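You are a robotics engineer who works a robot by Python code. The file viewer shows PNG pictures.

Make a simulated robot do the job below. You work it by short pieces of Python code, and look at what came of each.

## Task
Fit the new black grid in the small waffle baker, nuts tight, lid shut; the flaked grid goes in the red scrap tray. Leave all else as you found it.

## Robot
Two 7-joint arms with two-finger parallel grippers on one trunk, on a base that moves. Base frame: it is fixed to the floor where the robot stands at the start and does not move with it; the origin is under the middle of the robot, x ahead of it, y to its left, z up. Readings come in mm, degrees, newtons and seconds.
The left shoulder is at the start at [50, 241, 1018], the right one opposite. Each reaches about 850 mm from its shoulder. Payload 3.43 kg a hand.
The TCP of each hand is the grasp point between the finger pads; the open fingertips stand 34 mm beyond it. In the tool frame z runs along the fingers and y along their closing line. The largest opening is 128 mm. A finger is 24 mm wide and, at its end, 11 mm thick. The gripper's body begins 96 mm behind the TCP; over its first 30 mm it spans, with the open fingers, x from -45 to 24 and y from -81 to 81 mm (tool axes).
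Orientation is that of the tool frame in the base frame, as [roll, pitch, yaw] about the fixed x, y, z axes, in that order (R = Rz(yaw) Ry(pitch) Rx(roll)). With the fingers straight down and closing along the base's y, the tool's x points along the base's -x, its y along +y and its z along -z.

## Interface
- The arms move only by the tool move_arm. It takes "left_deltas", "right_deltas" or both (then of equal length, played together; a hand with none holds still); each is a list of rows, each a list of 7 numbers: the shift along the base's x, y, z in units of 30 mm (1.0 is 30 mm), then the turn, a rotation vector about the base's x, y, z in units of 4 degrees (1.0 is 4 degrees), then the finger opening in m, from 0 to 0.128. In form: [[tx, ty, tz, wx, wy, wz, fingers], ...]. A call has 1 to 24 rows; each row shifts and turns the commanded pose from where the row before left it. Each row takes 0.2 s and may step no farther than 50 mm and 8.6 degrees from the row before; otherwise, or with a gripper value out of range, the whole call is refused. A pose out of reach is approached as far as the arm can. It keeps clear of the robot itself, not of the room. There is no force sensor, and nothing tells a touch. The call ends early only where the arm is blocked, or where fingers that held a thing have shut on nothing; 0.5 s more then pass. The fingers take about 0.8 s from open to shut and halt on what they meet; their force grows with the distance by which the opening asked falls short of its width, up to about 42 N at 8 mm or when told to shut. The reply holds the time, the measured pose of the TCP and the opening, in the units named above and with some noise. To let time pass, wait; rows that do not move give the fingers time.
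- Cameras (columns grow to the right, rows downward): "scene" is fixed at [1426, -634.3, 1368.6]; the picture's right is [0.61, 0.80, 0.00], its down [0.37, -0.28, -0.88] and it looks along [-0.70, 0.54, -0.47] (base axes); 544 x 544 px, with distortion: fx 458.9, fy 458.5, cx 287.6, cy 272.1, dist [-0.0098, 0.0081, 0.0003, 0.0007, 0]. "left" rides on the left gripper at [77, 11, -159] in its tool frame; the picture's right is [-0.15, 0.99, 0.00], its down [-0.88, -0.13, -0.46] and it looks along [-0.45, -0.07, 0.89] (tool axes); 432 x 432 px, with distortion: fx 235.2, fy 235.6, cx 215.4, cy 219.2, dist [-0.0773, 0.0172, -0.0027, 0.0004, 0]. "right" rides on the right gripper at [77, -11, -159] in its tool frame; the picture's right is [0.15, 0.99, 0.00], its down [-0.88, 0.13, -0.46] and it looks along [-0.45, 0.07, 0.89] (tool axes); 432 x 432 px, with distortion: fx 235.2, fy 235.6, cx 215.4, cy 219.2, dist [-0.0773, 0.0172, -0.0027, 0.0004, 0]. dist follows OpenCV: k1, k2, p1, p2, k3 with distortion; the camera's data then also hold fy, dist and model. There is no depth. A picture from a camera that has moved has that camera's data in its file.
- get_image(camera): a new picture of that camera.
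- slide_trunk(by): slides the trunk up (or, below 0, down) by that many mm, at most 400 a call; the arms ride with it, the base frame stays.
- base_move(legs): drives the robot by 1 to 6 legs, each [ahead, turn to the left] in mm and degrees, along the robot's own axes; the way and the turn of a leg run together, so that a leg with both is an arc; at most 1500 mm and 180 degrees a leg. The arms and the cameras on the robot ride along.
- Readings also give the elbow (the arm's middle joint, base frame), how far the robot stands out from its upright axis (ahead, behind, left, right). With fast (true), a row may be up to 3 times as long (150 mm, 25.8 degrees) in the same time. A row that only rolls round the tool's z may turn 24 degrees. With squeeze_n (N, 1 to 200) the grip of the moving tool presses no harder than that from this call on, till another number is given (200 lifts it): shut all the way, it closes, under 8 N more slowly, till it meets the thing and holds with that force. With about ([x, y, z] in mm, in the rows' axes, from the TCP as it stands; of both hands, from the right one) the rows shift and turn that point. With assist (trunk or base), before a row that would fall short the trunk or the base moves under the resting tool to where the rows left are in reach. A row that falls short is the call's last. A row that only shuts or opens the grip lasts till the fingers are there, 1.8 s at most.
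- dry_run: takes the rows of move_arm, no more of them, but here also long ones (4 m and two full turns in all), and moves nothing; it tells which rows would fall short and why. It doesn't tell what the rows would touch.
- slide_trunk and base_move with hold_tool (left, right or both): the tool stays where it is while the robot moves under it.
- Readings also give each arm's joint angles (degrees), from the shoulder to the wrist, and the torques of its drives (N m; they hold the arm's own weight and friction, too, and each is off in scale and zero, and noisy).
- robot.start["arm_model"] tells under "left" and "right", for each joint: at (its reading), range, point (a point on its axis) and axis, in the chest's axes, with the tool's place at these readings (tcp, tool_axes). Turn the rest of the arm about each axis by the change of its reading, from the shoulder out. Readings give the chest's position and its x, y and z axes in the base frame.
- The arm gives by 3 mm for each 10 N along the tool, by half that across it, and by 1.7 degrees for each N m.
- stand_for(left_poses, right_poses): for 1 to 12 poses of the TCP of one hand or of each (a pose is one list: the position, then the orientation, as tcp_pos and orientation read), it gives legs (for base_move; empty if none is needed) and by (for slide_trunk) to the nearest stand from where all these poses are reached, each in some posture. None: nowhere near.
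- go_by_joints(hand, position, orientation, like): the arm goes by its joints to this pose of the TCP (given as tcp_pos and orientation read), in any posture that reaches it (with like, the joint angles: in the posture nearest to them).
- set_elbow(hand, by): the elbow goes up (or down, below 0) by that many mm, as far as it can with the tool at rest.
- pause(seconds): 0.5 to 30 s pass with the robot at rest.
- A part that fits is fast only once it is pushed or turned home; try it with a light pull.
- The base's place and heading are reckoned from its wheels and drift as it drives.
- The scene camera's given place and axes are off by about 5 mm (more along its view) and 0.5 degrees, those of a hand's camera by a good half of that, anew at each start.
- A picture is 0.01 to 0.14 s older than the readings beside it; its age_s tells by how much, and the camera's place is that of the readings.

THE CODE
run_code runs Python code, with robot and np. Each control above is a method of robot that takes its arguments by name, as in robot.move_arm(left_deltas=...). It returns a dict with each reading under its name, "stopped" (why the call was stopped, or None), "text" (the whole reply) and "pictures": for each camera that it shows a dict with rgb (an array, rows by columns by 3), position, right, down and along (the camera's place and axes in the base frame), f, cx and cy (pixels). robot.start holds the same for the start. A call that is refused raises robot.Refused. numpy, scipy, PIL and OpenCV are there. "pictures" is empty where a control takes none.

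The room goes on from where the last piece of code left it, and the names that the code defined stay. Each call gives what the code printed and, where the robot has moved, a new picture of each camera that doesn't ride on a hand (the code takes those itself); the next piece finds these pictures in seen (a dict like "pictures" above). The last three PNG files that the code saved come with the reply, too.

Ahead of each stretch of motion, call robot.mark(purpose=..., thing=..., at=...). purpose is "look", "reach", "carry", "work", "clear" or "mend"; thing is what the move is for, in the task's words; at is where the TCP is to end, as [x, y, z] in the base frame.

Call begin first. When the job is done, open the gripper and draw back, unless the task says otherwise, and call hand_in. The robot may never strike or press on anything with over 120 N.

Request:
begin()

```text
The code runs in /workdir/runs/start0.
clock: 0.0
left_tcp_pos: [337.0, 161.7, 1076.2]
left_orientation: [-179.9, 0.0, -179.9]
left_grip_width: 128.1
left_joint angles: [126.4, 37.8, -77.7, 101.1, 128.4, -115.2, 75.6]
left_joint torques: [13.49, -1.14, 5.28, -3.67, 0.05, -0.13, -0.03]
left_elbow: [252.4, 415.6, 1174.5]
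right_tcp_pos: [347.4, -135.1, 1037.4]
right_orientation: [179.9, 0.0, 180.0]
right_grip_width: 127.9
right_joint angles: [114.4, 33.5, -69.8, 104.4, -59.1, 115.2, -98.3]
right_joint torques: [10.78, -0.17, 5.15, -1.69, -0.03, -0.11, 0.13]
right_elbow: [292.2, -395.8, 1137.0]
trunk travel left (down, up): [-189.0, 212.0]
robot x, y, heading: [3.1, -0.9, -0.0]
stands out: [393.0, 280.0, 481.0, 463.0]
chest position: [-0.8, 0.0, 1017.6]
chest axes: [[1.0, 0.0, 0.0], [0.0, 1.0, 0.0], [0.0, 0.0, 1.0]]
at 0 s; pictures: scene
```

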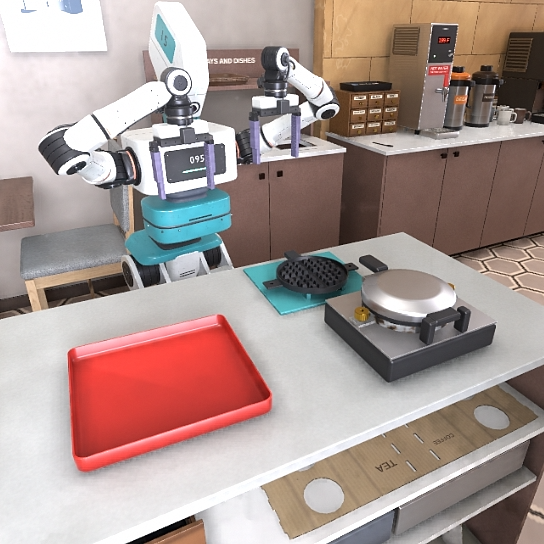

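```python
from PIL import Image
import cv2, json
print(robot.start.keys())
print({k:v for k,v in robot.start.items() if k not in ('pictures','text')})
def save(p,name,scale=2,crop=None):
    im=Image.fromarray(p['rgb'])
    if crop: im=im.crop(crop)
    im=im.resize((int(im.width*scale),int(im.height*scale)),Image.LANCZOS)
    im.save(name)
r=robot.get_image(camera='scene'); S0=r['pictures']['scene']
r=robot.get_image(camera='left'); L0=r['pictures']['left']
r=robot.get_image(camera='right'); R0=r['pictures']['right']
print({k:v for k,v in L0.items() if k!='rgb'})
save(S0,'s.png',4,(230,220,510,400)); save(L0,'l.png'); save(R0,'r.png')
```

```text
dict_keys(['stopped', 'text', 'clock', 'left_tcp_pos', 'left_orientation', 'left_grip_width', 'left_joint angles', 'left_joint torques', 'left_elbow', 'right_tcp_pos', 'right_orientation', 'right_grip_width', 'right_joint angles', 'right_joint torques', 'right_elbow', 'trunk travel left (down, up)', 'robot x, y, heading', 'stands out', 'chest position', 'chest axes', 'pictures', 'arm_model'])
{'stopped': None, 'clock': 0.0, 'left_tcp_pos': [337.0, 161.7, 1076.2], 'left_orientation': [-179.9, 0.0, -179.9], 'left_grip_width': 128.1, 'left_joint angles': [126.4, 37.8, -77.7, 101.1, 128.4, -115.2, 75.6], 'left_joint torques': [13.49, -1.14, 5.28, -3.67, 0.05, -0.13, -0.03], 'left_elbow': [252.4, 415.6, 1174.5], 'right_tcp_pos': [347.4, -135.1, 1037.4], 'right_orientation': [179.9, 0.0, 180.0], 'right_grip_width': 127.9, 'right_joint angles': [114.4, 33.5, -69.8, 104.4, -59.1, 115.2, -98.3], 'right_joint torques': [10.78, -0.17, 5.15, -1.69, -0.03, -0.11, 0.13], 'right_elbow': [292.2, -395.8, 1137.0], 'trunk travel left (down, up)': [-189.0, 212.0], 'robot x, y, heading': [3.1, -0.9, -0.0], 'stands out': [393.0, 280.0, 481.0, 463.0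], 'chest position': [-0.8, 0.0, 1017.6], 'chest axes': [[1.0, 0.0, 0.0], [0.0, 1.0, 0.0], [0.0, 0.0, 1.0]], 'arm_model': {'left': {'at': [126.38, 37.77, -77.7, 101.12, 128.42, -115.17, 75.61], 'range': [[-66.0, 170.0], [-23.0, 147.0], [-147.0, 147.0], [2.0, 144.0], [-164.0, 164.0], [-115.0, 115.0], [-172.0, 172.0]], 'point': [[50.0, 176.7, 0.0], [50.0, 241.1, 0.0], [109.2, 298.1, 43.6], [254.4, 415.6, 155.9], [289.9, 340.5, 208.0], [336.1, 161.8, 295.0], [336.0, 161.8, 240.0]], 'axis': [[0.0, -1.0, 0.0], [-0.5932, 0.0, 0.8051], [-0.6364, -0.6125, -0.4689], [0.6846, -0.1684, -0.7092], [-0.226, 0.8759, -0.4262], [-0.9684, -0.2496, 0.0007], [0.0004, 0.0012, 1.0]], 'slides': [False, False, False, False, False, False, False], 'tcp': [336.0, 161.6, 59.0], 'tool_axes': [[-1.0, -0.0011, 0.0004], [-0.0011, 1.0, -0.0012], [-0.0004, -0.0012, -1.0]]}, 'right': {'at': [114.37, 33.53, -69.77, 104.37, -59.1, 115.16, -98.33], 'range': [[-66.0, 170.0], [-23.0, 147.0], [-147.0, 147.0], [2.0, 144.0], [-164.0, 164.0], [-115.0, 115.0], [-172.0, 172.0]], 'point': [[50.0, -176.8, 0.0], [50.0, -241.2, 0.0], [120.6, -292.5, 32.0], [292.0, -396.7, 117.2], [320.9, -317.7, 167.5], [347.5, -135.1, 254.6], [347.5, -135.0, 199.6]], 'axis': [[0.0, -1.0, 0.0], [0.4126, 0.0, -0.9109], [0.7593, -0.5524, 0.344], [-0.5612, -0.2882, 0.7759], [0.1307, 0.8948, 0.4269], [-0.9895, 0.1446, -0.0001], [0.0004, 0.0019, -1.0]], 'slides': [False, False, False, False, False, False, False], 'tcp': [347.6, -134.7, 18.6], 'tool_axes': [[-1.0, -0.0003, -0.0004], [-0.0003, 1.0, 0.0019], [0.0004, 0.0019, -1.0]]}}}
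{'position': array([ 259. ,  173.8, 1235.8]), 'right': array([ 0.1451,  0.9894, -0.0021]), 'down': array([ 0.8814, -0.1283,  0.4547]), 'along': array([ 0.4496, -0.0678, -0.8906]), 'f': 235.2, 'cx': 215.4, 'cy': 219.2, 'fy': 235.6, 'dist': array([-0.0773,  0.0172, -0.0027,  0.0004,  0.    ]), 'model': 'radial', 'age_s': 0.016}
at 0 s; pictures: s.png, l.png, r.png
```

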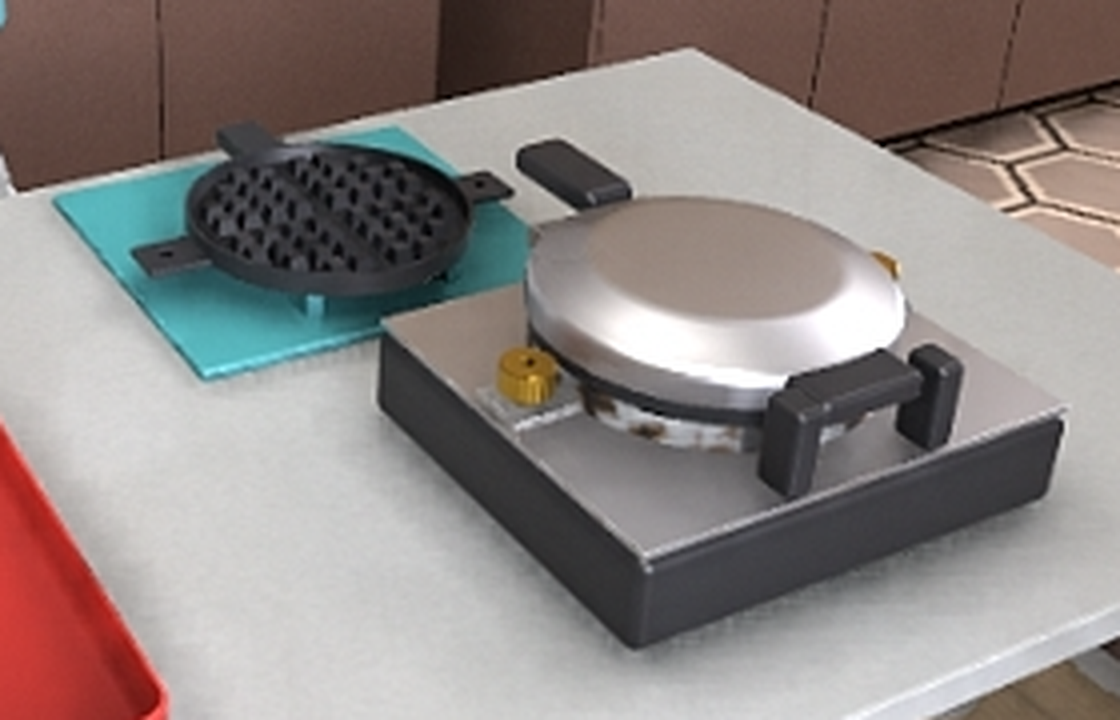

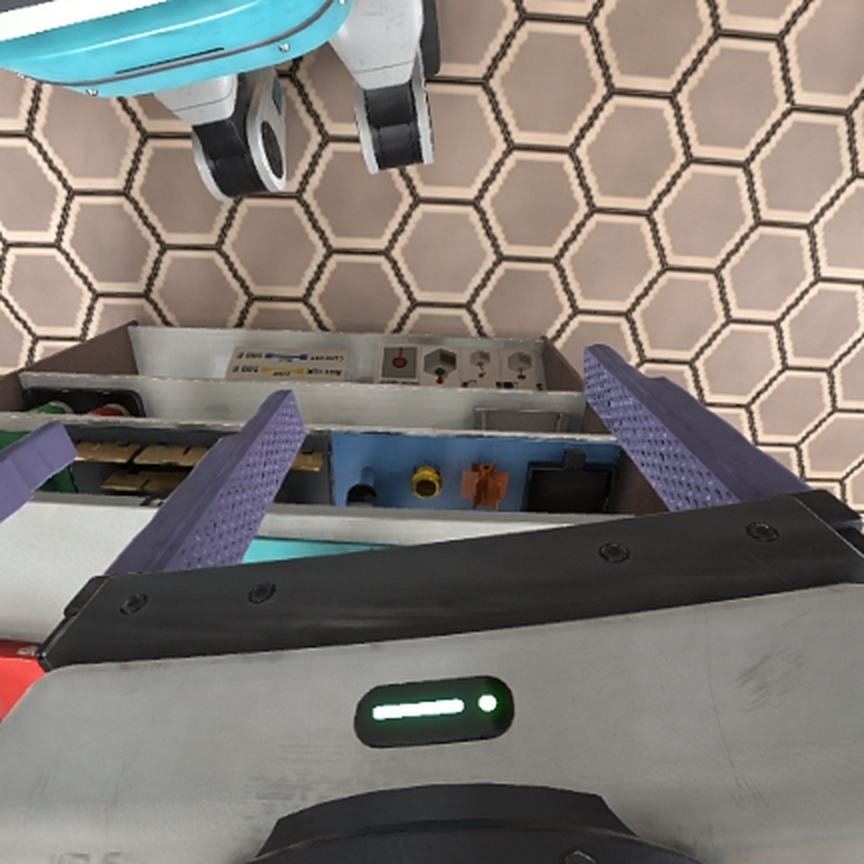

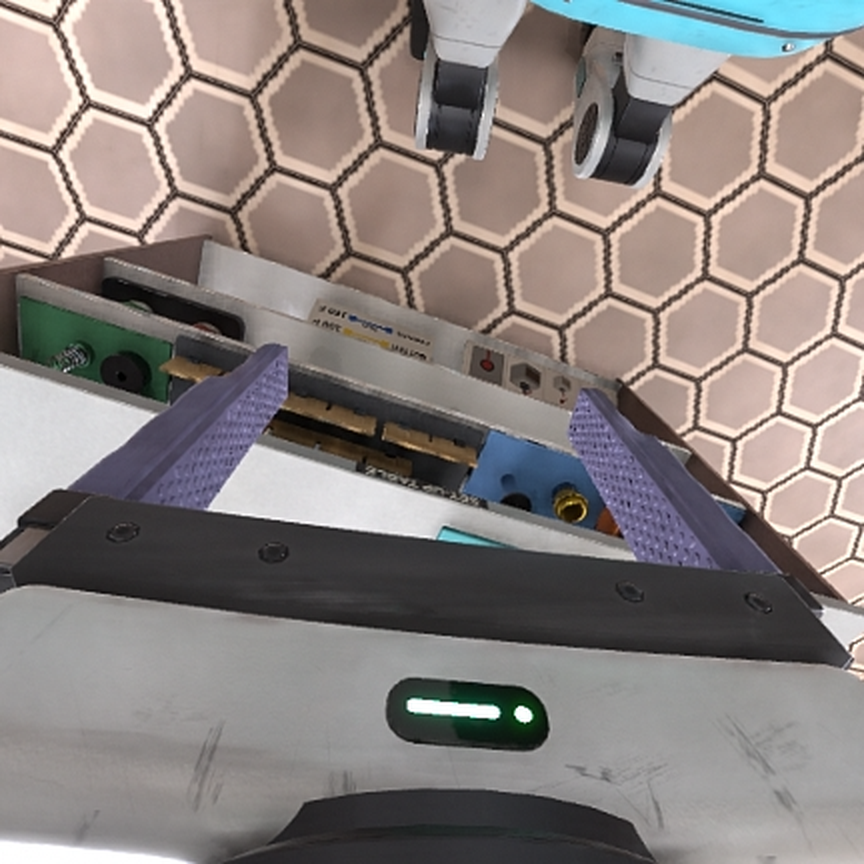

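```python
from scipy.spatial.transform import Rotation as Rot
def K(p): return np.array([[p['f'],0,p['cx']],[0,p.get('fy',p['f']),p['cy']],[0,0,1.]])
def Rc(p): return np.array([p['right'],p['down'],p['along']]).T
def ray(p,u,v):
    x=cv2.undistortPoints(np.array([[[u,v]]],float),K(p),np.array(p['dist'],float))[0,0]
    d=Rc(p)@np.array([x[0],x[1],1.]); return np.array(p['position'],float), d/np.linalg.norm(d)
def onz(p,u,v,z):
    o,d=ray(p,u,v); return o+d*(z-o[2])/d[2]
def proj(p,P):
    P=np.atleast_2d(np.array(P,float)); c=(P-np.array(p['position']))@Rc(p)
    uv,_=cv2.projectPoints(c,np.zeros(3),np.zeros(3),K(p),np.array(p['dist'],float)); return uv[:,0]
def tri(obs):
    A=np.zeros((3,3));b=np.zeros(3); rs=[]
    for p,u,v in obs:
        o,d=ray(p,u,v); M=np.eye(3)-np.outer(d,d); A+=M; b+=M@o; rs.append((o,M))
    X=np.linalg.solve(A,b); return X,[float(np.linalg.norm(M@(X-o))) for o,M in rs]
np.set_printoptions(precision=1,suppress=True)
print({k:v for k,v in S0.items() if k!='rgb'}, S0['right'].tolist(),S0['down'].tolist(),S0['along'].tolist())
save(S0,'s.png',2.5,(0,180,544,544)); save(R0,'r.png',6,(170,220,330,310)); save(L0,'l.png',6,(80,230,240,320))
```

```text
{'position': array([1426. , -634.3, 1368.6]), 'right': array([0.6, 0.8, 0. ]), 'down': array([ 0.4, -0.3, -0.9]), 'along': array([-0.7,  0.5, -0.5]), 'f': 458.9, 'cx': 287.6, 'cy': 272.1, 'fy': 458.5, 'dist': array([-0.,  0.,  0.,  0.,  0.]), 'model': 'radial', 'age_s': 0.041} [0.6059, 0.7956, 0.0] [0.3724, -0.2837, -0.8836] [-0.703, 0.5354, -0.4682]
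at 0 s; pictures: s.png, r.png, l.png
```

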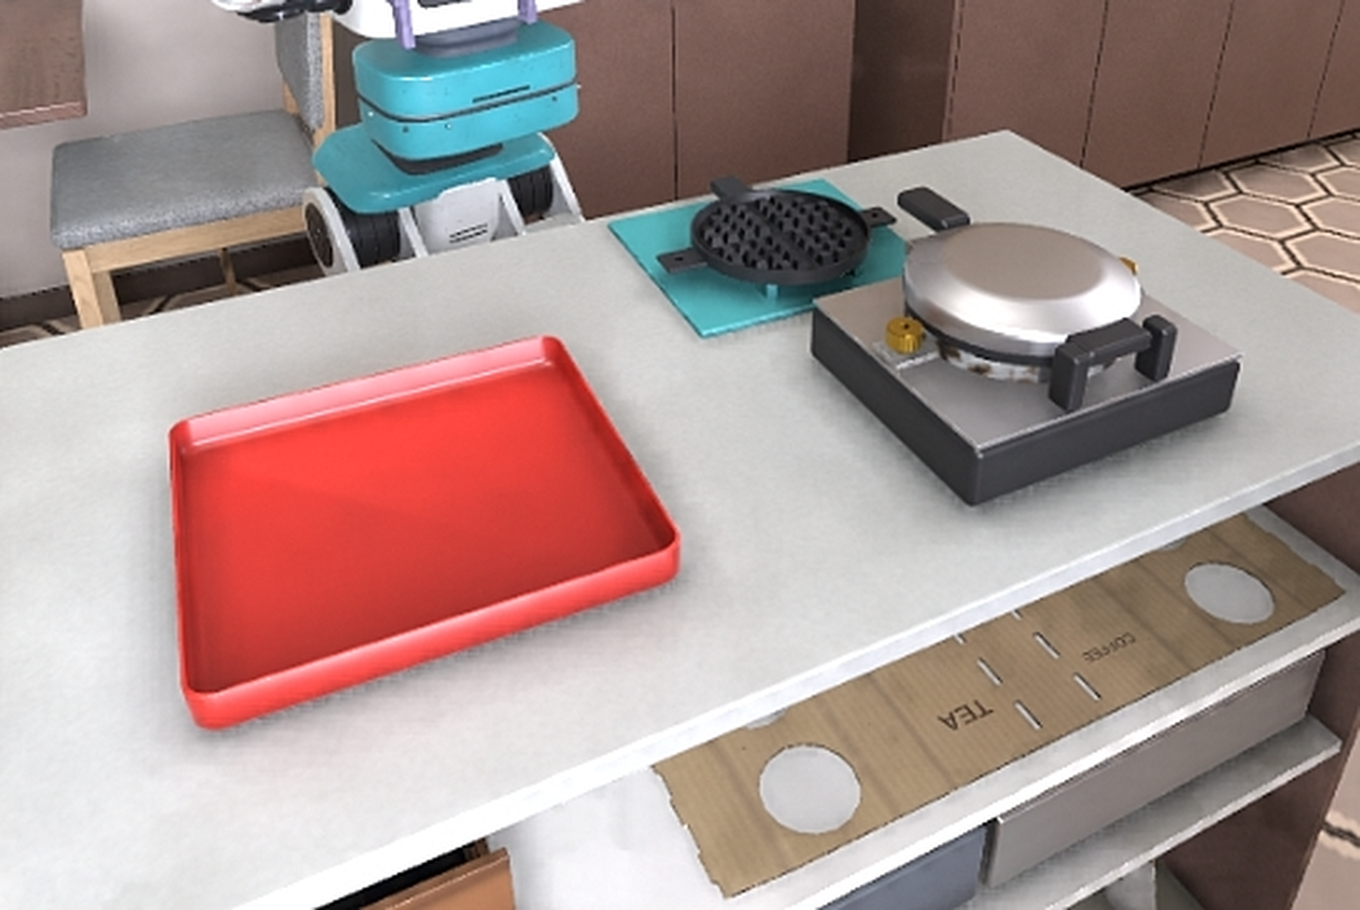

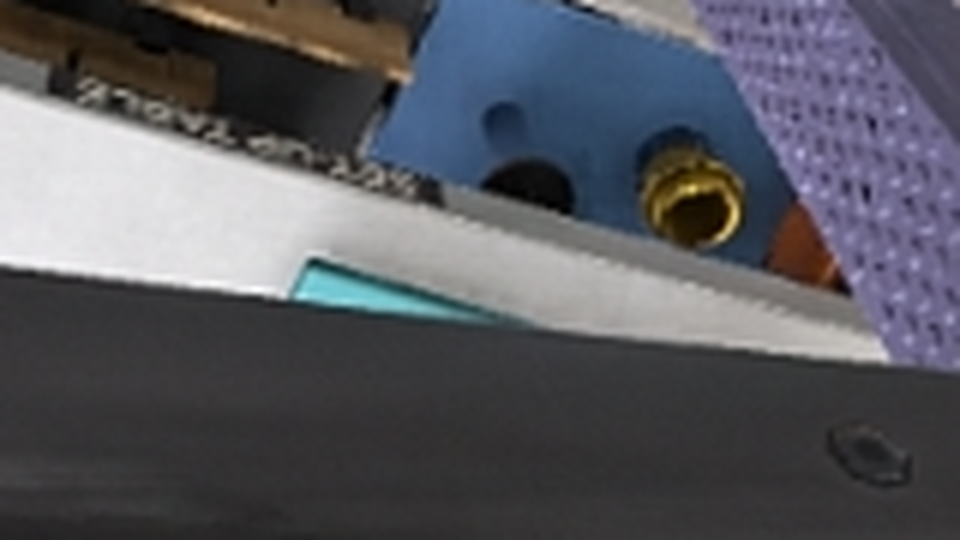

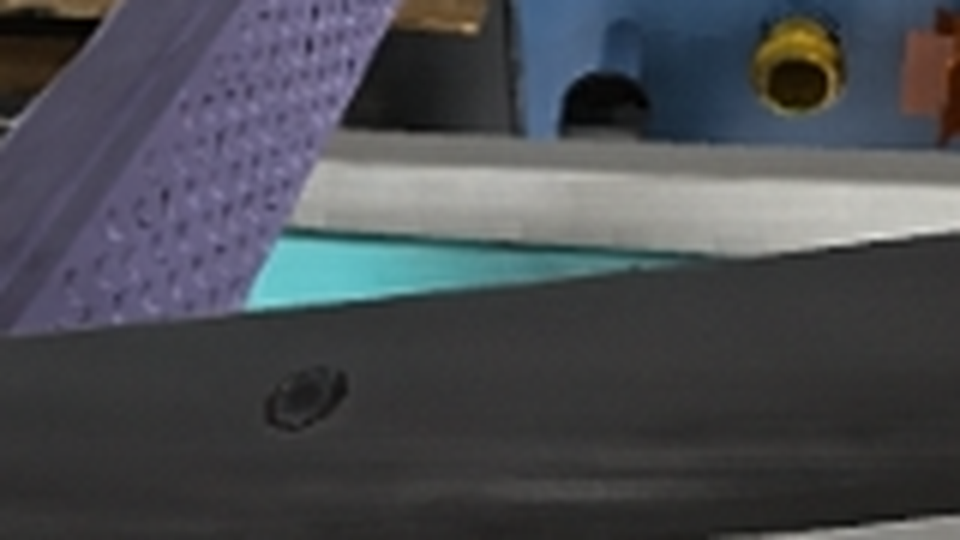

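```python
def sc(u,v): return (230+(u+.5)/4-.5,220+(v+.5)/4-.5)
X,e=tri([(S0,*sc(54,198)),(R0,170+313/6-.5,220+261/6-.5)]); print(X,e)
zt=X[2]-4
for n,(u,v) in dict(mat1=(54,198),mat2=(203,376),mat3=(394,126)).items(): print(n,onz(S0,*sc(u,v),X[2]))
for n,(u,v) in dict(b1=(379,410),b2=(638,650),b3=(1047,496),tabcorner=(692,48)).items(): print(n,onz(S0,*sc(u,v),zt))
for h in (45,50,55,60):
  for n,(u,v) in dict(t1=(381,321),t2=(645,557),t3=(1066,409)).items(): print(h,n,onz(S0,*sc(u,v),zt+h))
for n,(u,v) in dict(a=(168,420),b=(552,335),c=(682,545),d=(188,702)).items(): print(n,onz(S0,u/2.5,180+v/2.5,zt+25))
for h in (70,80,90): print(h,'nut',onz(S0,*sc(528,361),zt+h),onz(S0,*sc(880,260),zt+h))
for h in (100,120,140): print(h,'handle',onz(S0,*sc(540,146),zt+h),onz(S0,*sc(608,186),zt+h),'lid',onz(S0,*sc(716,257),zt+h),'hinge',onz(S0,*sc(858,385),zt+h))
for h in (25,35,45): print(h,'holes',onz(S0,*sc(168,254),zt+h),onz(S0,*sc(482,184),zt+h),'tab',onz(S0,*sc(238,125),zt+h))
```

```text
[541.5 -96.  834.2] [5.3325883591298915, 5.332588359129837]
mat1 [ 543.  -102.7  834.2]
mat2 [ 764.4 -149.7  834.2]
mat3 [593.4 138.5 834.2]
b1 [840.7 -92.5 830.2]
b2 [1046.5 -125.2  830.2]
b3 [1092.4  115.9  830.2]
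tabcorner [620.2 414.3 830.2]
45 t1 [829.1 -83.2 875.2]
45 t2 [1040.8 -121.3  875.2]
45 t3 [1087.5  123.3  875.2]
50 t1 [835.1 -88.7 880.2]
50 t2 [1044.7 -126.5  880.2]
50 t3 [1091.   115.7  880.2]
55 t1 [841.2 -94.3 885.2]
55 t2 [1048.6 -131.7  885.2]
55 t3 [1094.4  108.   885.2]
60 t1 [847.2 -99.9 890.2]
60 t2 [1052.5 -136.9  890.2]
60 t3 [1097.8  100.3  890.2]
a [ 646.8 -546.5  855.2]
b [ 717.9 -266.2  855.2]
c [ 978.1 -322.5  855.2]
d [ 913.9 -604.2  855.2]
70 nut [928.6 -79.9 900.2] [970.5 135.  900.2]
80 nut [939.2 -91.8 910.2] [980.2 118.6 910.2]
90 nut [ 949.8 -103.6  920.2] [989.9 102.2 920.2]
100 handle [810.4  46.  930.2] [865.7  39.7 930.2] lid [949.5  24.7 930.2] hinge [1060.5  -15.7  930.2]
120 handle [838.5  15.  950.2] [891.3   8.9 950.2] lid [971.2  -5.4 950.2] hinge [1077.2  -43.9  950.2]
140 handle [866.5 -16.1 970.2] [916.8 -21.8 970.2] lid [992.9 -35.4 970.2] hinge [1093.9  -72.2  970.2]
25 holes [ 675.9 -109.   855.2] [721.1  95.4 855.2] tab [563.1  27.9 855.2]
35 holes [ 690.5 -119.2  865.2] [734.9  81.2 865.2] tab [579.9  15.  865.2]
45 holes [ 705.1 -129.4  875.2] [748.6  67.  875.2] tab [596.7   2.1 875.2]
at 0 s; pictures: none, as the robot has not moved
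```

```python
def h2(u,v): return ((u+.5)/2-.5,(v+.5)/2-.5)
print('shelf corner R',tri([(L0,*h2(131,323)),(R0,*h2(208,237))]))
print('shelf corner L',tri([(L0,*h2(545,338)),(R0,*h2(620,381))]))
print('wheel1',tri([(L0,*h2(240,198)),(R0,*h2(452,159))]))
print('wheel2',tri([(L0,*h2(400,168)),(R0,*h2(610,185))]))
print('brass',tri([(L0,*h2(426,485)),(R0,*h2(570,508))]))
for u,v in [(0,500),(120,503),(270,511),(450,520),(620,525)]: print('edgeL',onz(L0,*h2(u,v),830))
for u,v in [(0,368),(160,412),(340,468),(480,512),(630,560)]: print('edgeR',onz(R0,*h2(u,v),830))
for u,v in [(0,350),(300,280),(600,217),(1005,130)]: print('edgeS',onz(S0,u/2.5,180+v/2.5,830))
for u,v in [(265,905),(700,722),(1000,592),(1355,443)]: print('backS',onz(S0,u/2.5,180+v/2.5,830))
print(robot.stand_for(left_poses=[[990,102,940,180,0,169]],right_poses=[[950,-104,940,180,0,169]])['text'])
print(robot.stand_for(right_poses=[[950,-104,940,180,0,169]])['text'])
```

```text
shelf corner R (array([ 413.6, -638.1,   52.5]), [0.635138289949656, 0.635138289949581])
shelf corner L (array([622.1, 420.3,  20.2]), [0.2875898956918431, 0.2875898956917227])
wheel1 (array([ 209.2, -122.3,  430. ]), [3.0943382419819145, 3.094338241981877])
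wheel2 (array([202.9, 129.4, 378.4]), [1.3048035435291352, 1.304803543529082])
brass (array([629.6, 110.2, 647.9]), [0.5762461738175018, 0.5762461738174848])
edgeL [ 471.6 -343.9  830. ]
edgeL [ 493.1 -202.7  830. ]
edgeL [524.5 -39.8 830. ]
edgeL [562.6 148.6 830. ]
edgeL [597.4 330.4 830. ]
edgeR [ 443.3 -491.4  830. ]
edgeR [ 464.4 -353.1  830. ]
edgeR [ 496.7 -193.7  830. ]
edgeR [525.9 -59.1 830. ]
edgeR [564.2 106.5 830. ]
edgeS [ 422.  -629.4  830. ]
edgeS [ 460.  -387.7  830. ]
edgeS [520.2 -97.9 830. ]
edgeS [620.6 411.  830. ]
backS [1032.1 -606.1  830. ]
backS [1074.5 -380.   830. ]
backS [1111.1 -172.5  830. ]
backS [1172.6  152.9  830. ]
legs: None
by: None
legs: [[225.0, 0.0], [0.0, 60.0]]
by: 100.0
at 0 s; pictures: scene
```

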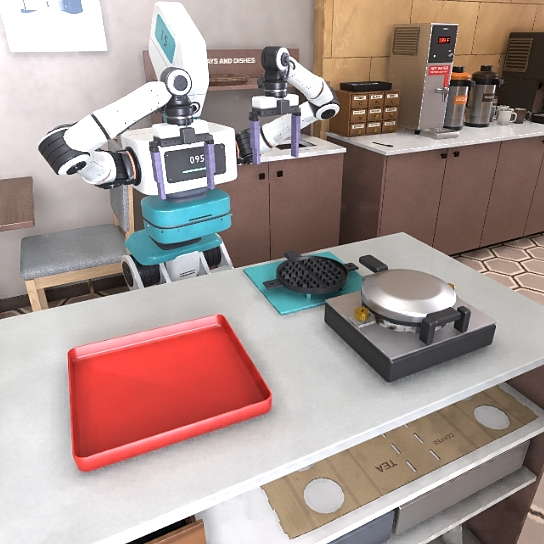

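```python
print('slot',tri([(L0,*h2(222,48)),(R0,*h2(780,22))]))
print('slot',tri([(L0,*h2(118,71)),(R0,*h2(700,0))]))
print('screw',tri([(L0,*h2(285,47)),(R0,*h2(788,46))]))
AM=robot.start['arm_model']
def fk(hand,q,full=False):
    m=AM[hand]; T=np.eye(4); pts=[];axs=[]
    for i in range(7):
        a=np.array(m['axis'][i]);a=a/np.linalg.norm(a);p=np.array(m['point'][i])
        pts.append(T[:3,:3]@p+T[:3,3]);axs.append(T[:3,:3]@a)
        R=Rot.from_rotvec(a*np.radians(q[i]-m['at'][i])).as_matrix()
        E=np.eye(4);E[:3,:3]=R;E[:3,3]=p-R@p;T=T@E
    P=T[:3,:3]@np.array(m['tcp'])+T[:3,3];R=T[:3,:3]@np.array(m['tool_axes']).T
    return (P,R,np.array(pts),np.array(axs)) if full else (P,R)
p=np.array(AM['left']['point']); print(np.linalg.norm(p[3]-p[1]),np.linalg.norm(p[5]-p[3]),np.linalg.norm(p[5]-AM['left']['tcp']))
q=np.array(AM['left']['at'])
for e in (2,10,20,30,40,50,60):
    q[3]=e;_,_,pts,_=fk('left',q,True);print(e,np.linalg.norm(pts[5]-pts[1]))
save(S0,'s.png',4,(20,0,350,310))
for x in (800,850,900,930):
    print(x,robot.stand_for(left_poses=[[x+20,102,940,180,0,169]],right_poses=[[x-20,-104,940,180,0,169]])['text'])
```

```text
slot (array([140.6,  46.9, 849.3]), [1.2444848444701397, 1.2444848444701397])
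slot (array([148.7, -15.6, 875.7]), [0.5610659076484882, 0.5610659076484475])
screw (array([136.2,  80.8, 809.1]), [1.0201777561791139, 1.020177756179138])
310.6998873511222 300.72934675551704 236.00010593217962
2 610.7258320494614
10 611.2835212778278
20 607.7948431641406
30 599.6817415501127
40 587.0060142424549
50 569.8642186713441
60 548.3869453868512
800 legs: [[225.0, 0.0]]
by: 100.0
850 legs: None
by: None
900 legs: None
by: None
930 legs: None
by: None
at 0 s; pictures: scene, s.png
```

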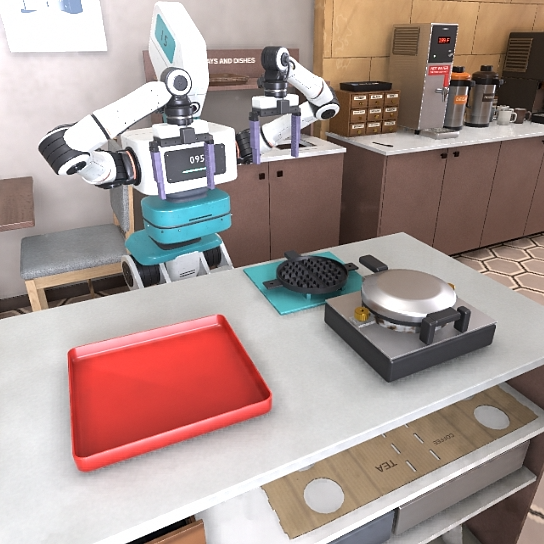

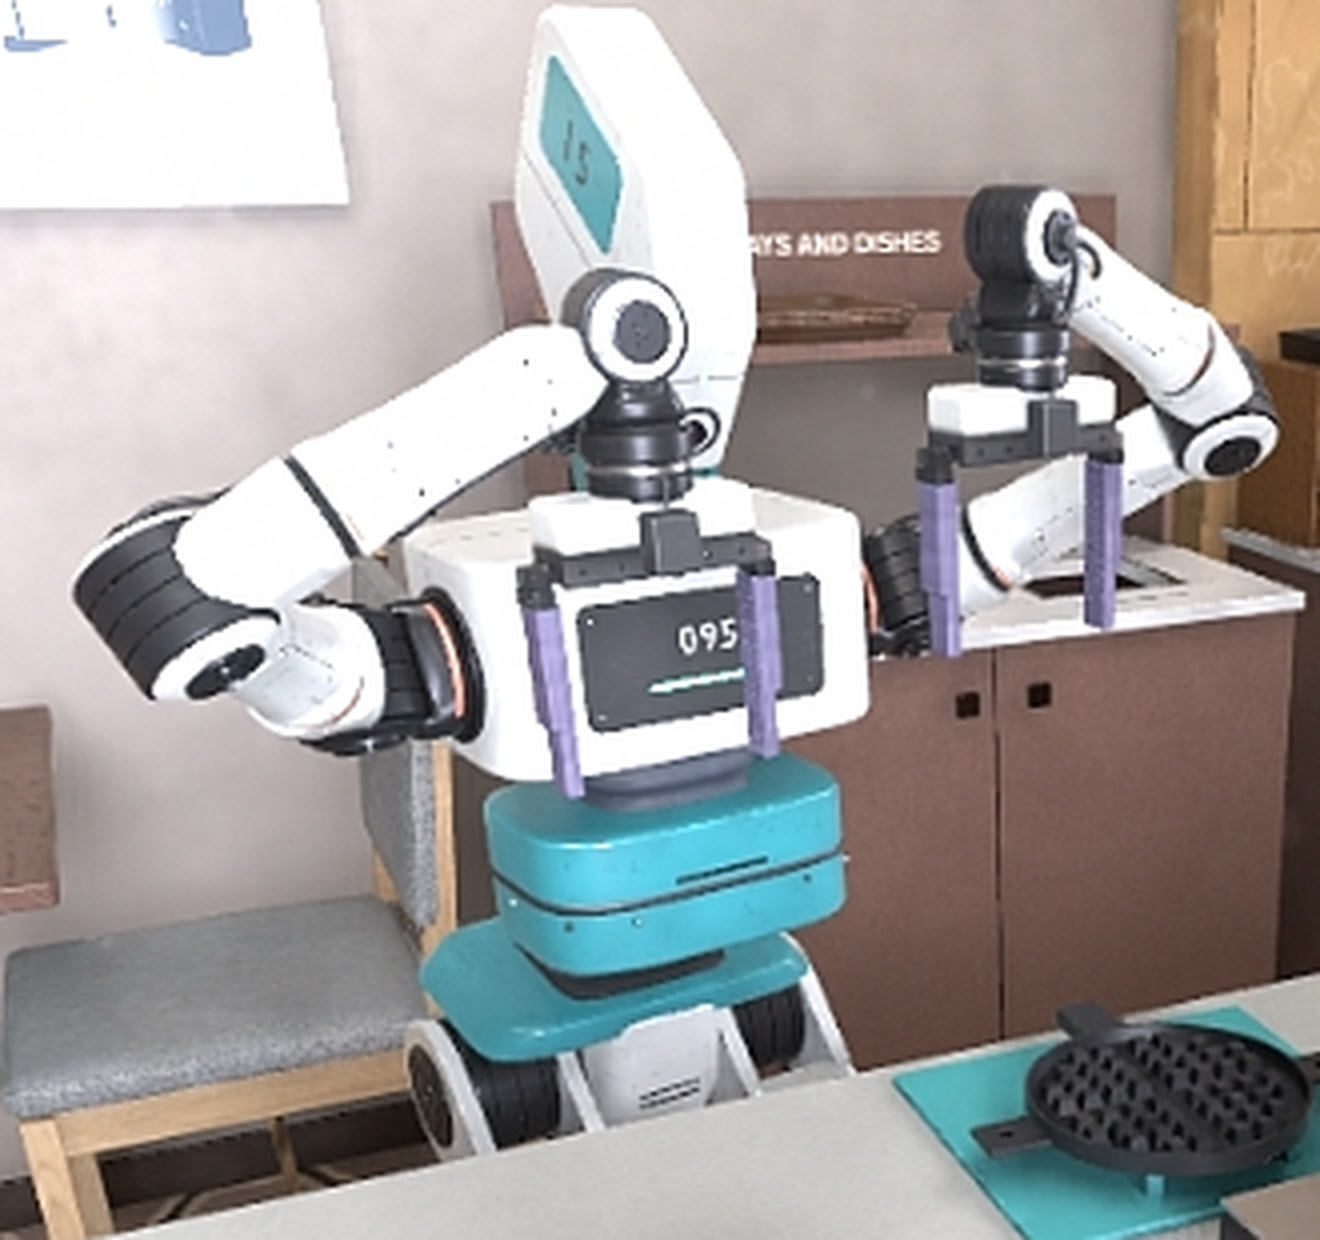

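```python
robot.mark(purpose='reach',thing='waffle baker lid handle',at=[860,10,960])
r=robot.slide_trunk(by=150); print(r['text'])
def pic(c):
    global last
    last=robot.get_image(camera=c); p=last['pictures'][c]
    if c!='scene' and c+'_tcp_pos' in last:
        p['tcp']=np.array(last[c+'_tcp_pos']);p['ori']=np.array(last[c+'_orientation'])
    return p
L1=pic('left');R1=pic('right'); print(last.keys())
save(L1,'l.png'); save(R1,'r.png')
for x in (850,900,930,970):
    print(x,robot.stand_for(left_poses=[[x+20,102,940,180,0,169]],right_poses=[[x-20,-104,940,180,0,169]])['text'])
```

```text
clock: 2.4
left_tcp_pos: [336.7, 161.8, 1225.7]
left_orientation: [-179.9, 0.0, -179.9]
left_grip_width: 128.1
left_joint angles: [126.4, 37.8, -77.8, 101.2, 128.4, -115.1, 75.7]
left_joint torques: [14.28, -1.72, 6.11, -3.68, 0.17, -0.18, -0.11]
left_elbow: [255.2, 413.7, 1323.9]
right_tcp_pos: [348.2, -135.1, 1186.8]
right_orientation: [179.9, 0.0, 180.0]
right_grip_width: 127.9
right_joint angles: [114.3, 33.6, -69.7, 104.4, -59.1, 115.2, -98.3]
right_joint torques: [11.3, -0.85, 5.42, -1.97, 0.05, 0.0, 0.1]
right_elbow: [290.7, -395.9, 1286.6]
trunk travel left (down, up): [-339.0, 62.0]
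robot x, y, heading: [3.1, -0.9, -0.0]
stands out: [393.0, 280.0, 481.0, 463.0]
chest position: [1.0, 0.2, 1167.9]
chest axes: [[1.0, 0.0, -0.0002], [0.0, 1.0, 0.0], [0.0002, 0.0, 1.0]]
dict_keys(['stopped', 'text', 'taken', 'pictures'])
850 legs: None
by: None
900 legs: None
by: None
930 legs: None
by: None
970 legs: None
by: None
at 2 s; pictures: scene, l.png, r.png
```

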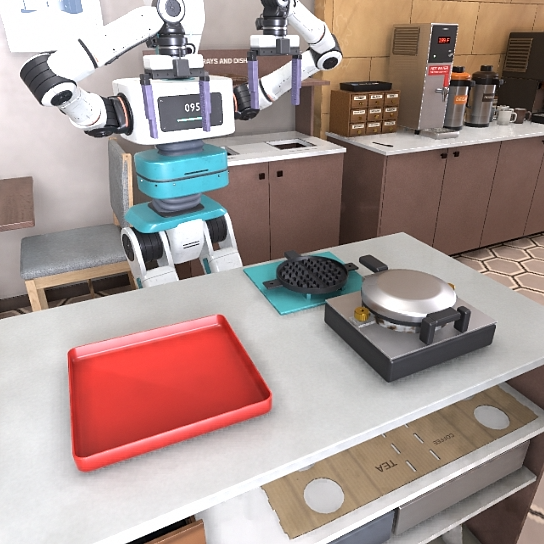

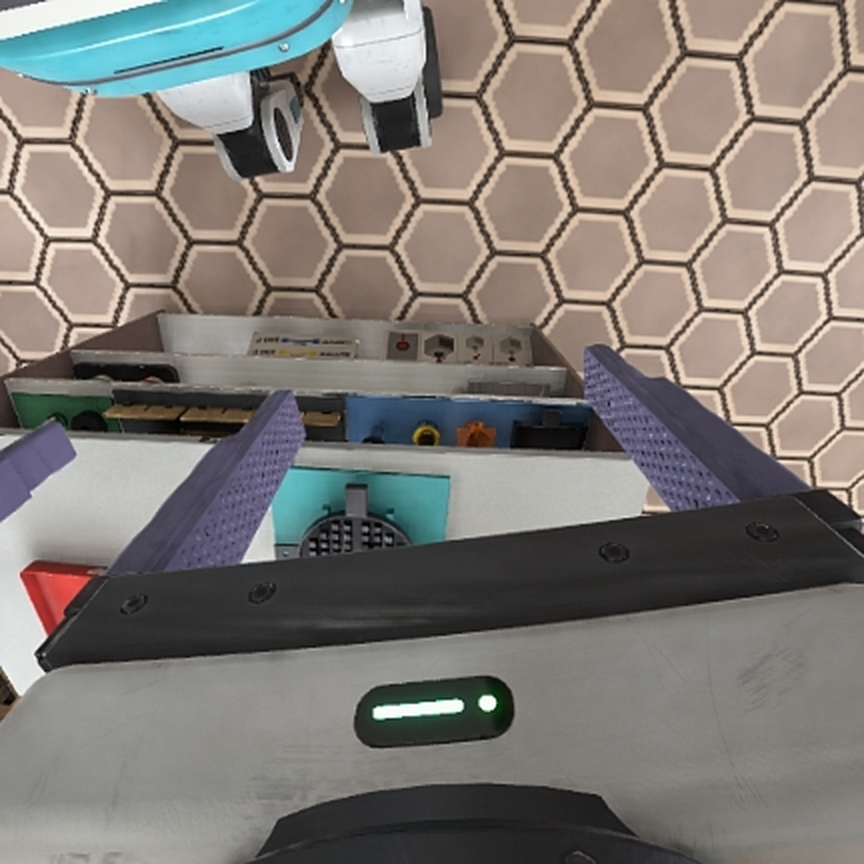

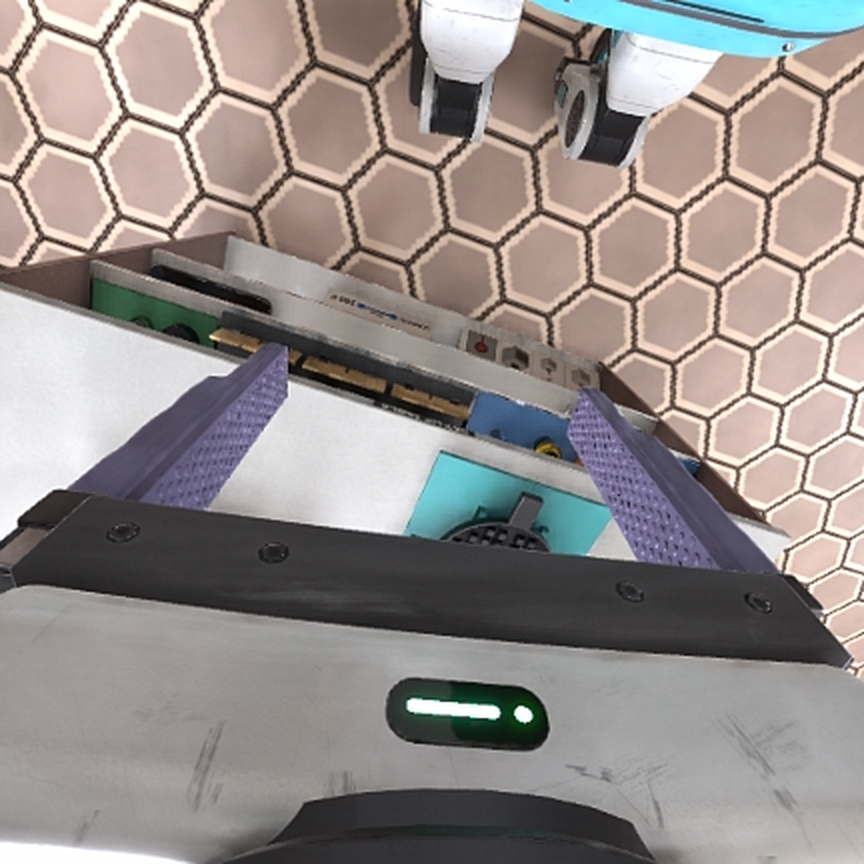

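```python
print('knee1',tri([(L1,*h2(248,177)),(R1,*h2(450,139))]))
print('knee2',tri([(L1,*h2(402,150)),(R1,*h2(606,166))]))
print('mat corner',tri([(L1,*h2(450,476)),(S0,*sc(394,126))]))
print('mat corner',tri([(R1,*h2(441,451)),(S0,*sc(54,198))]))
print('tab',tri([(L1,*h2(357,485)),(R1,*h2(534,496))]))
print('tab',tri([(L1,*h2(357,485)),(R1,*h2(534,496)),(S0,*sc(235,123))]))
print('tray',tri([(L1,*h2(24,568)),(S0,552/2.5,180+335/2.5)]),tri([(L1,*h2(24,568)),(S0,170/2.5,180+425/2.5)]))
save(L1,'l.png',8,(120,215,240,290)); save(R1,'r.png',8,(195,215,315,290))
save(L1,'l2.png',6,(60,0,240,110))
```

```text
knee1 (array([ 174.2, -128.1,  500. ]), [1.2978265254289587, 1.2978265254289565])
knee2 (array([170.5, 134.6, 468. ]), [1.401405157650809, 1.4014051576508604])
mat corner (array([594.7, 144.3, 834.8]), [5.492754078661553, 5.492754078661487])
mat corner (array([540.2, -95.9, 832.8]), [4.589091482740128, 4.589091482740112])
tab (array([573. ,  27.9, 866.2]), [2.240915391252586, 2.2409153912523547])
tab (array([572.6,  25.2, 863.6]), [4.399849432418825, 3.2489681045802628, 6.0658260551969665])
tray (array([ 660.2, -342.8,  906.3]), [107.67867883747033, 107.67867883747019]) (array([ 662.2, -544.6,  856.9]), [4.425659677305988, 4.425659677306179])
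at 2 s; pictures: l.png, r.png, l2.png
```

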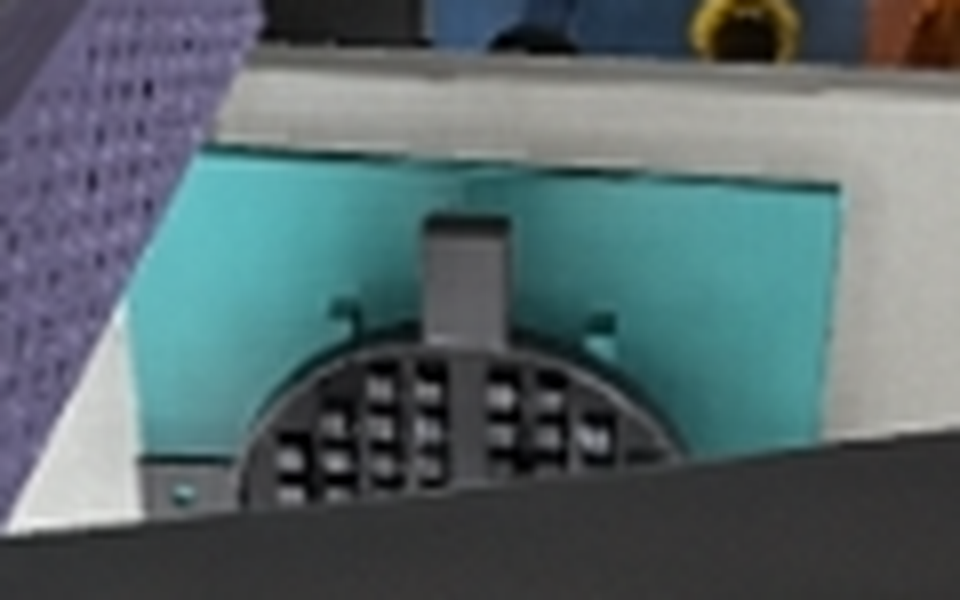

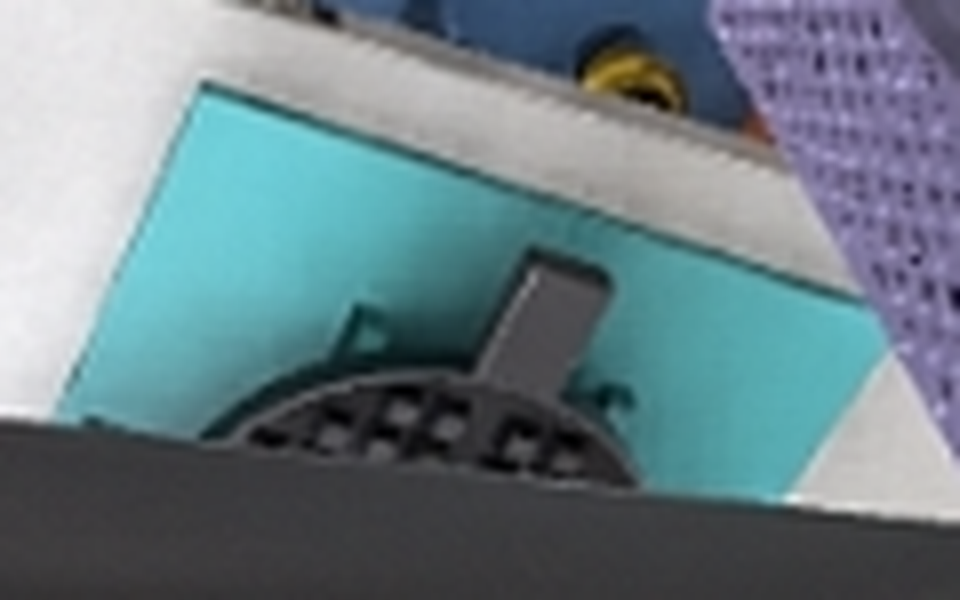

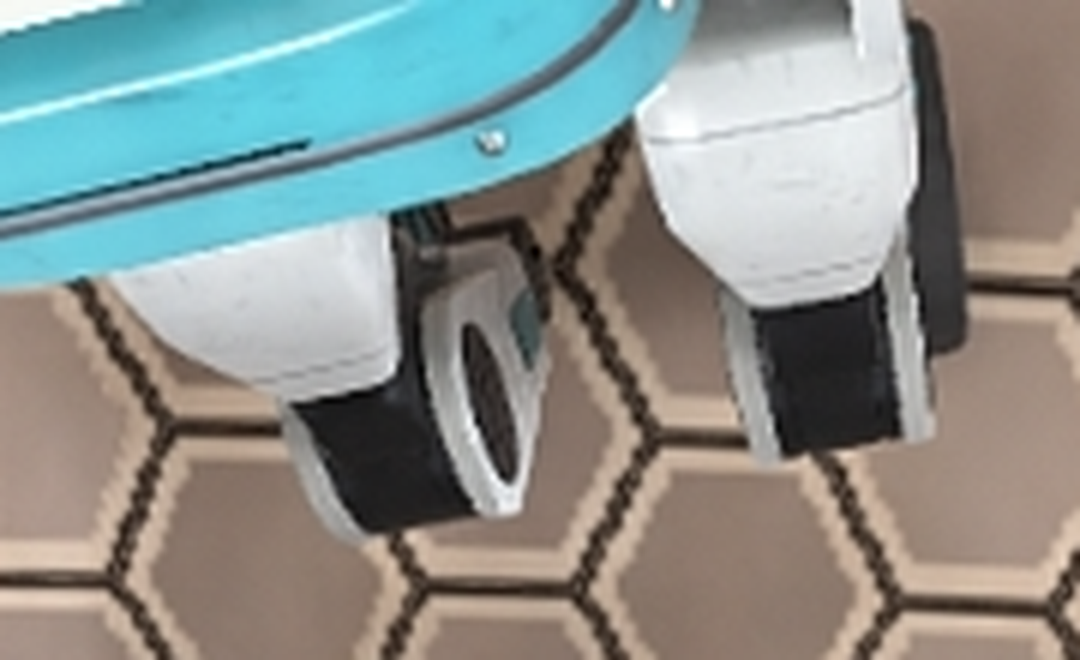

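```python
def sf(**k):
    t=robot.stand_for(**k); print(k,'->',t['legs'],t['by'])
NL=[990,105,935,180,0,169];NR=[950,-100,935,180,0,169]
sf(left_poses=[NL]);sf(right_poses=[NL]);sf(left_poses=[NR]);sf(right_poses=[NR]);sf(right_poses=[NR,NL]);sf(left_poses=[NR,NL])
sf(right_poses=[NR,NL,[590,22,880,180,0,169]]);sf(left_poses=[NR,NL,[590,22,880,180,0,169]])
for x in (640,660,680,700,720,740,760,780,800,820,840): sf(left_poses=[[x+20,102,940,180,0,169]],right_poses=[[x-20,-104,940,180,0,169]])
for x in (860,900,940): sf(left_poses=[[x+46,236,940,180,0,169]],right_poses=[[x-46,-236,940,180,0,169]])
```

```text
{'left_poses': [[990, 105, 935, 180, 0, 169]]} -> [[225.0, 0.0], [0.0, -60.0]] 0.0
{'right_poses': [[990, 105, 935, 180, 0, 169]]} -> [[0.0, 51.3], [480.2, 0.0], [0.0, 8.7]] 0.0
{'left_poses': [[950, -100, 935, 180, 0, 169]]} -> [[0.0, -18.4], [237.2, 0.0], [0.0, -41.6]] 0.0
{'right_poses': [[950, -100, 935, 180, 0, 169]]} -> [[225.0, 0.0], [0.0, 60.0]] 0.0
{'right_poses': [[950, -100, 935, 180, 0, 169], [990, 105, 935, 180, 0, 169]]} -> [[0.0, 18.4], [237.2, 0.0], [0.0, 41.6]] 0.0
{'left_poses': [[950, -100, 935, 180, 0, 169], [990, 105, 935, 180, 0, 169]]} -> [[0.0, -18.4], [237.2, 0.0], [0.0, -41.6]] 0.0
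{'right_poses': [[950, -100, 935, 180, 0, 169], [990, 105, 935, 180, 0, 169], [590, 22, 880, 180, 0, 169]]} -> [[0.0, 51.3], [480.2, 0.0], [0.0, 8.7]] 0.0
{'left_poses': [[950, -100, 935, 180, 0, 169], [990, 105, 935, 180, 0, 169], [590, 22, 880, 180, 0, 169]]} -> None None
{'left_poses': [[660, 102, 940, 180, 0, 169]], 'right_poses': [[620, -104, 940, 180, 0, 169]]} -> [[150.0, 0.0]] 0.0
{'left_poses': [[680, 102, 940, 180, 0, 169]], 'right_poses': [[640, -104, 940, 180, 0, 169]]} -> [[0.0, -26.6], [167.7, 0.0], [0.0, 26.6]] 0.0
{'left_poses': [[700, 102, 940, 180, 0, 169]], 'right_poses': [[660, -104, 940, 180, 0, 169]]} -> [[225.0, 0.0]] 0.0
{'left_poses': [[720, 102, 940, 180, 0, 169]], 'right_poses': [[680, -104, 940, 180, 0, 169]]} -> [[225.0, 0.0]] 0.0
{'left_poses': [[740, 102, 940, 180, 0, 169]], 'right_poses': [[700, -104, 940, 180, 0, 169]]} -> [[225.0, 0.0]] 0.0
{'left_poses': [[760, 102, 940, 180, 0, 169]], 'right_poses': [[720, -104, 940, 180, 0, 169]]} -> [[0.0, -18.4], [237.2, 0.0], [0.0, 18.4]] 0.0
{'left_poses': [[780, 102, 940, 180, 0, 169]], 'right_poses': [[740, -104, 940, 180, 0, 169]]} -> [[225.0, 0.0]] 0.0
{'left_poses': [[800, 102, 940, 180, 0, 169]], 'right_poses': [[760, -104, 940, 180, 0, 169]]} -> [[225.0, 0.0]] 0.0
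{'left_poses': [[820, 102, 940, 180, 0, 169]], 'right_poses': [[780, -104, 940, 180, 0, 169]]} -> [[225.0, 0.0]] 0.0
{'left_poses': [[840, 102, 940, 180, 0, 169]], 'right_poses': [[800, -104, 940, 180, 0, 169]]} -> [[0.0, -18.4], [237.2, 0.0], [0.0, 18.4]] 0.0
{'left_poses': [[860, 102, 940, 180, 0, 169]], 'right_poses': [[820, -104, 940, 180, 0, 169]]} -> None None
{'left_poses': [[906, 236, 940, 180, 0, 169]], 'right_poses': [[814, -236, 940, 180, 0, 169]]} -> None None
{'left_poses': [[946, 236, 940, 180, 0, 169]], 'right_poses': [[854, -236, 940, 180, 0, 169]]} -> None None
{'left_poses': [[986, 236, 940, 180, 0, 169]], 'right_poses': [[894, -236, 940, 180, 0, 169]]} -> None None
at 2 s; pictures: scene
```

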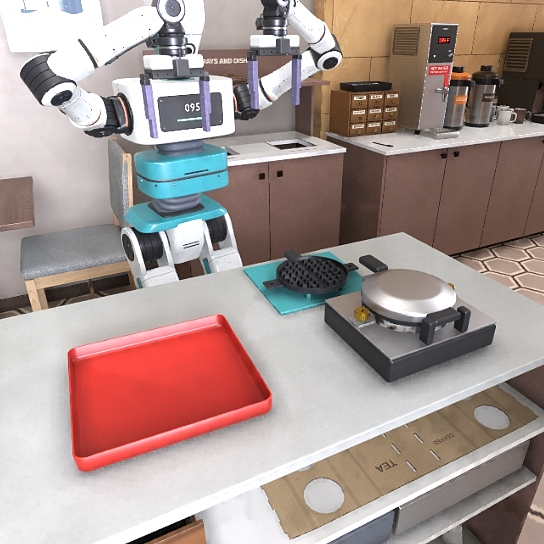

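```python
A0=np.radians(-10.9); nv=np.array([np.cos(A0),np.sin(A0),0]); tv=np.array([-np.sin(A0),np.cos(A0),0]); zv=np.array([0,0,1.])
def W(n,t,z): return n*nv+t*tv+z*zv
def NT(P): P=np.array(P); return np.array([P@nv,P@tv,P[...,2]]).T
def Rz(d): return Rot.from_euler('z',d,degrees=True)
def tool(yaw=0,lean=0):
    # yaw 0: camera on the robot's side (tool x = -n); lean>0: fingers point forward (+n)
    return Rot.from_rotvec(-tv*np.radians(lean))*Rz(np.degrees(A0)+yaw)*Rot.from_euler('xyz',[180,0,180],degrees=True)
print('chair',NT(onz(S0,130,262,450)),NT(onz(S0,22,278,450)),'cab',NT(onz(S0,345,150,900)),NT(onz(S0,385,155,900)))
st=r
def emu(n0,t0,th,dz,poses):
    h=th+np.degrees(A0); c=W(n0,t0,0); Ri=Rz(-h)
    P=np.array(st['right_tcp_pos']);R=Rot.from_euler('xyz',st['right_orientation'],degrees=True); rows=[]
    for p,o in poses:
        p2=Ri.apply(p-c)+np.array([1,0,-dz]); o2=Ri*o
        rows.append(list((p2-P)/30)+list(np.degrees((o2*R.inv()).as_rotvec())/4)+[0.06]); P,R=p2,o2
    return robot.dry_run(right_deltas=rows)
poses=[(W(720,200,1080),tool(0,30)),(W(830,200,950),tool(0,40)),(W(900,200,1090),tool(0,45)),(W(1100,200,1140),tool(0,50)),(W(900,150,1100),tool(0,20)),
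(W(942,97,935),tool(0)),(W(942,97,1000),tool(0)),(W(942,303,1000),tool(0)),(W(942,303,930),tool(0)),(W(900,303,1000),tool(-90)),(W(828,200,1000),tool(-179)),(W(828,200,920),tool(-179)),(W(828,200,980),tool(-179)),
(W(770,-265,960),tool(-179)),(W(770,-265,870),tool(-179)),(W(770,-265,950),tool(-179)),(W(720,50,950),tool(-179)),(W(600,150,950),tool(-179)),(W(585,136,875),tool(-179)),(W(595,140,920),tool(-179)),(W(828,200,980),tool(-179))]
for th in (78,65):
  for dz in (0,50):
    a=np.radians(78.3-th); t0=-70+246*np.sin(a)
    print(th,dz,t0,emu(238,t0,th,dz,poses)['text'])
```

```text
chair [-432.5 -170.6  450. ] [-480.5 -602.6  450. ] cab [-186.9  775.3  900. ] [-35.3 877.2 900. ]
78 0 -68.7119528974708 right hand would fall short: row 14, 15, 16, 17 (row 14: joint 2, 6 at its end (1 is at the shoulder); short by 143.0 mm and 0.0 degrees; another posture of the arm reaches the last pose; with assist the robot looks for a place from which the rows are in reach)
78 50 -68.7119528974708 right hand would fall short: row 14, 17, 18, 19, 20 (row 14: joint 2 at its end (1 is at the shoulder); short by 151.0 mm and 0.0 degrees; another posture of the arm reaches the last pose; with assist the robot looks for a place from which the rows are in reach)
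65 0 -13.407764651726325 right hand would fall short: row 14, 15, 16, 17 (row 14: joint 2, 6 at its end (1 is at the shoulder); short by 58.0 mm and 0.0 degrees; another posture of the arm reaches the last pose; with assist the robot looks for a place from which the rows are in reach)
65 50 -13.407764651726325 every row is in reach
at 2 s; pictures: scene
```

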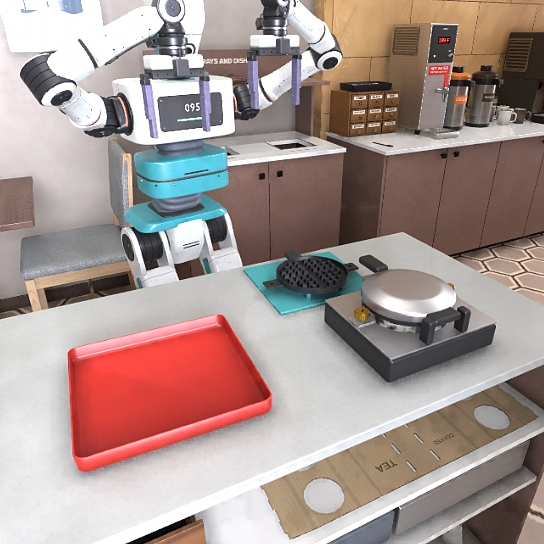

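```python
import re
for th in (50,55,60,65):
  for dz in (0,50):
    out=[]
    for ts in (-90,-70,-50,-30,-10):
        a=np.radians(78.3-th); t0=ts+246*np.sin(a)
        tx=emu(236,t0,th,dz,poses)['text']
        out.append(f"{ts}:"+(tx.split('short:')[1].split('(row')[0]+re.search(r'\(row \d+: (.{0,22})',tx).group(1)+re.search(r'short by( [\d.]+)',tx).group(1) if 'short' in tx else 'ok'))
    print(th,dz,' | '.join(out))
```

```text
50 0 -90: row 8, 9, 10 the arm is stretched;  29.0 | -70: row 8 the arm is stretched;  9.0 | -50:ok | -30: row 19, 20 joint 4 at its end (1  49.0 | -10: row 18, 19, 20 joint 4 at its end (1  48.0
50 50 -90: row 8, 9, 10 the arm is stretched;  23.0 | -70: row 8, 9 the arm is stretched;  3.0 | -50:ok | -30:ok | -10: row 18, 19, 20 joint 4 at its end (1  40.0
55 0 -90: row 8, 9, 10 the arm is stretched;  16.0 | -70:ok | -50:ok | -30: row 19, 20 joint 4 at its end (1  68.0 | -10: row 18, 19, 20 joint 4 at its end (1  75.0
55 50 -90: row 8, 9, 10 the arm is stretched;  9.0 | -70:ok | -50:ok | -30:ok | -10: row 18, 19, 20 joint 4 at its end (1  69.0
60 0 -90: row 8, 9, 15, 16 the arm is stretched;  6.0 | -70: row 15, 16 joint 2, 6 at its end  91.0 | -50: row 14, 15, 16, 17 joint 2, 6 at its end  17.0 | -30: row 14, 15, 16, 17, 18, 19, 20 joint 2, 6 at its end  30.0 | -10: row 14, 15, 16, 17, 18, 19, 20 joint 2, 6 at its end  44.0
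60 50 -90: row 9 the arm is stretched;  23.0 | -70:ok | -50:ok | -30: row 20 joint 4 at its end (1  23.0 | -10: row 18, 19, 20 joint 4 at its end (1  88.0
65 0 -90: row 14, 15, 16, 17 joint 2, 6 at its end  38.0 | -70: row 14, 15, 16, 17 joint 2, 6 at its end  55.0 | -50: row 14, 15, 16, 17 joint 2, 6 at its end  71.0 | -30: row 14, 15, 16, 17, 18, 19, 20 joint 2, 6 at its end  86.0 | -10: row 14, 15, 16, 17, 18, 19, 20 joint 2, 6 at its end  101.0
65 50 -90:ok | -70:ok | -50:ok | -30: row 18, 19, 20 joint 2, 4 at its end  58.0 | -10: row 18, 19, 20 joint 2, 4 at its end  99.0
at 2 s; pictures: scene
```

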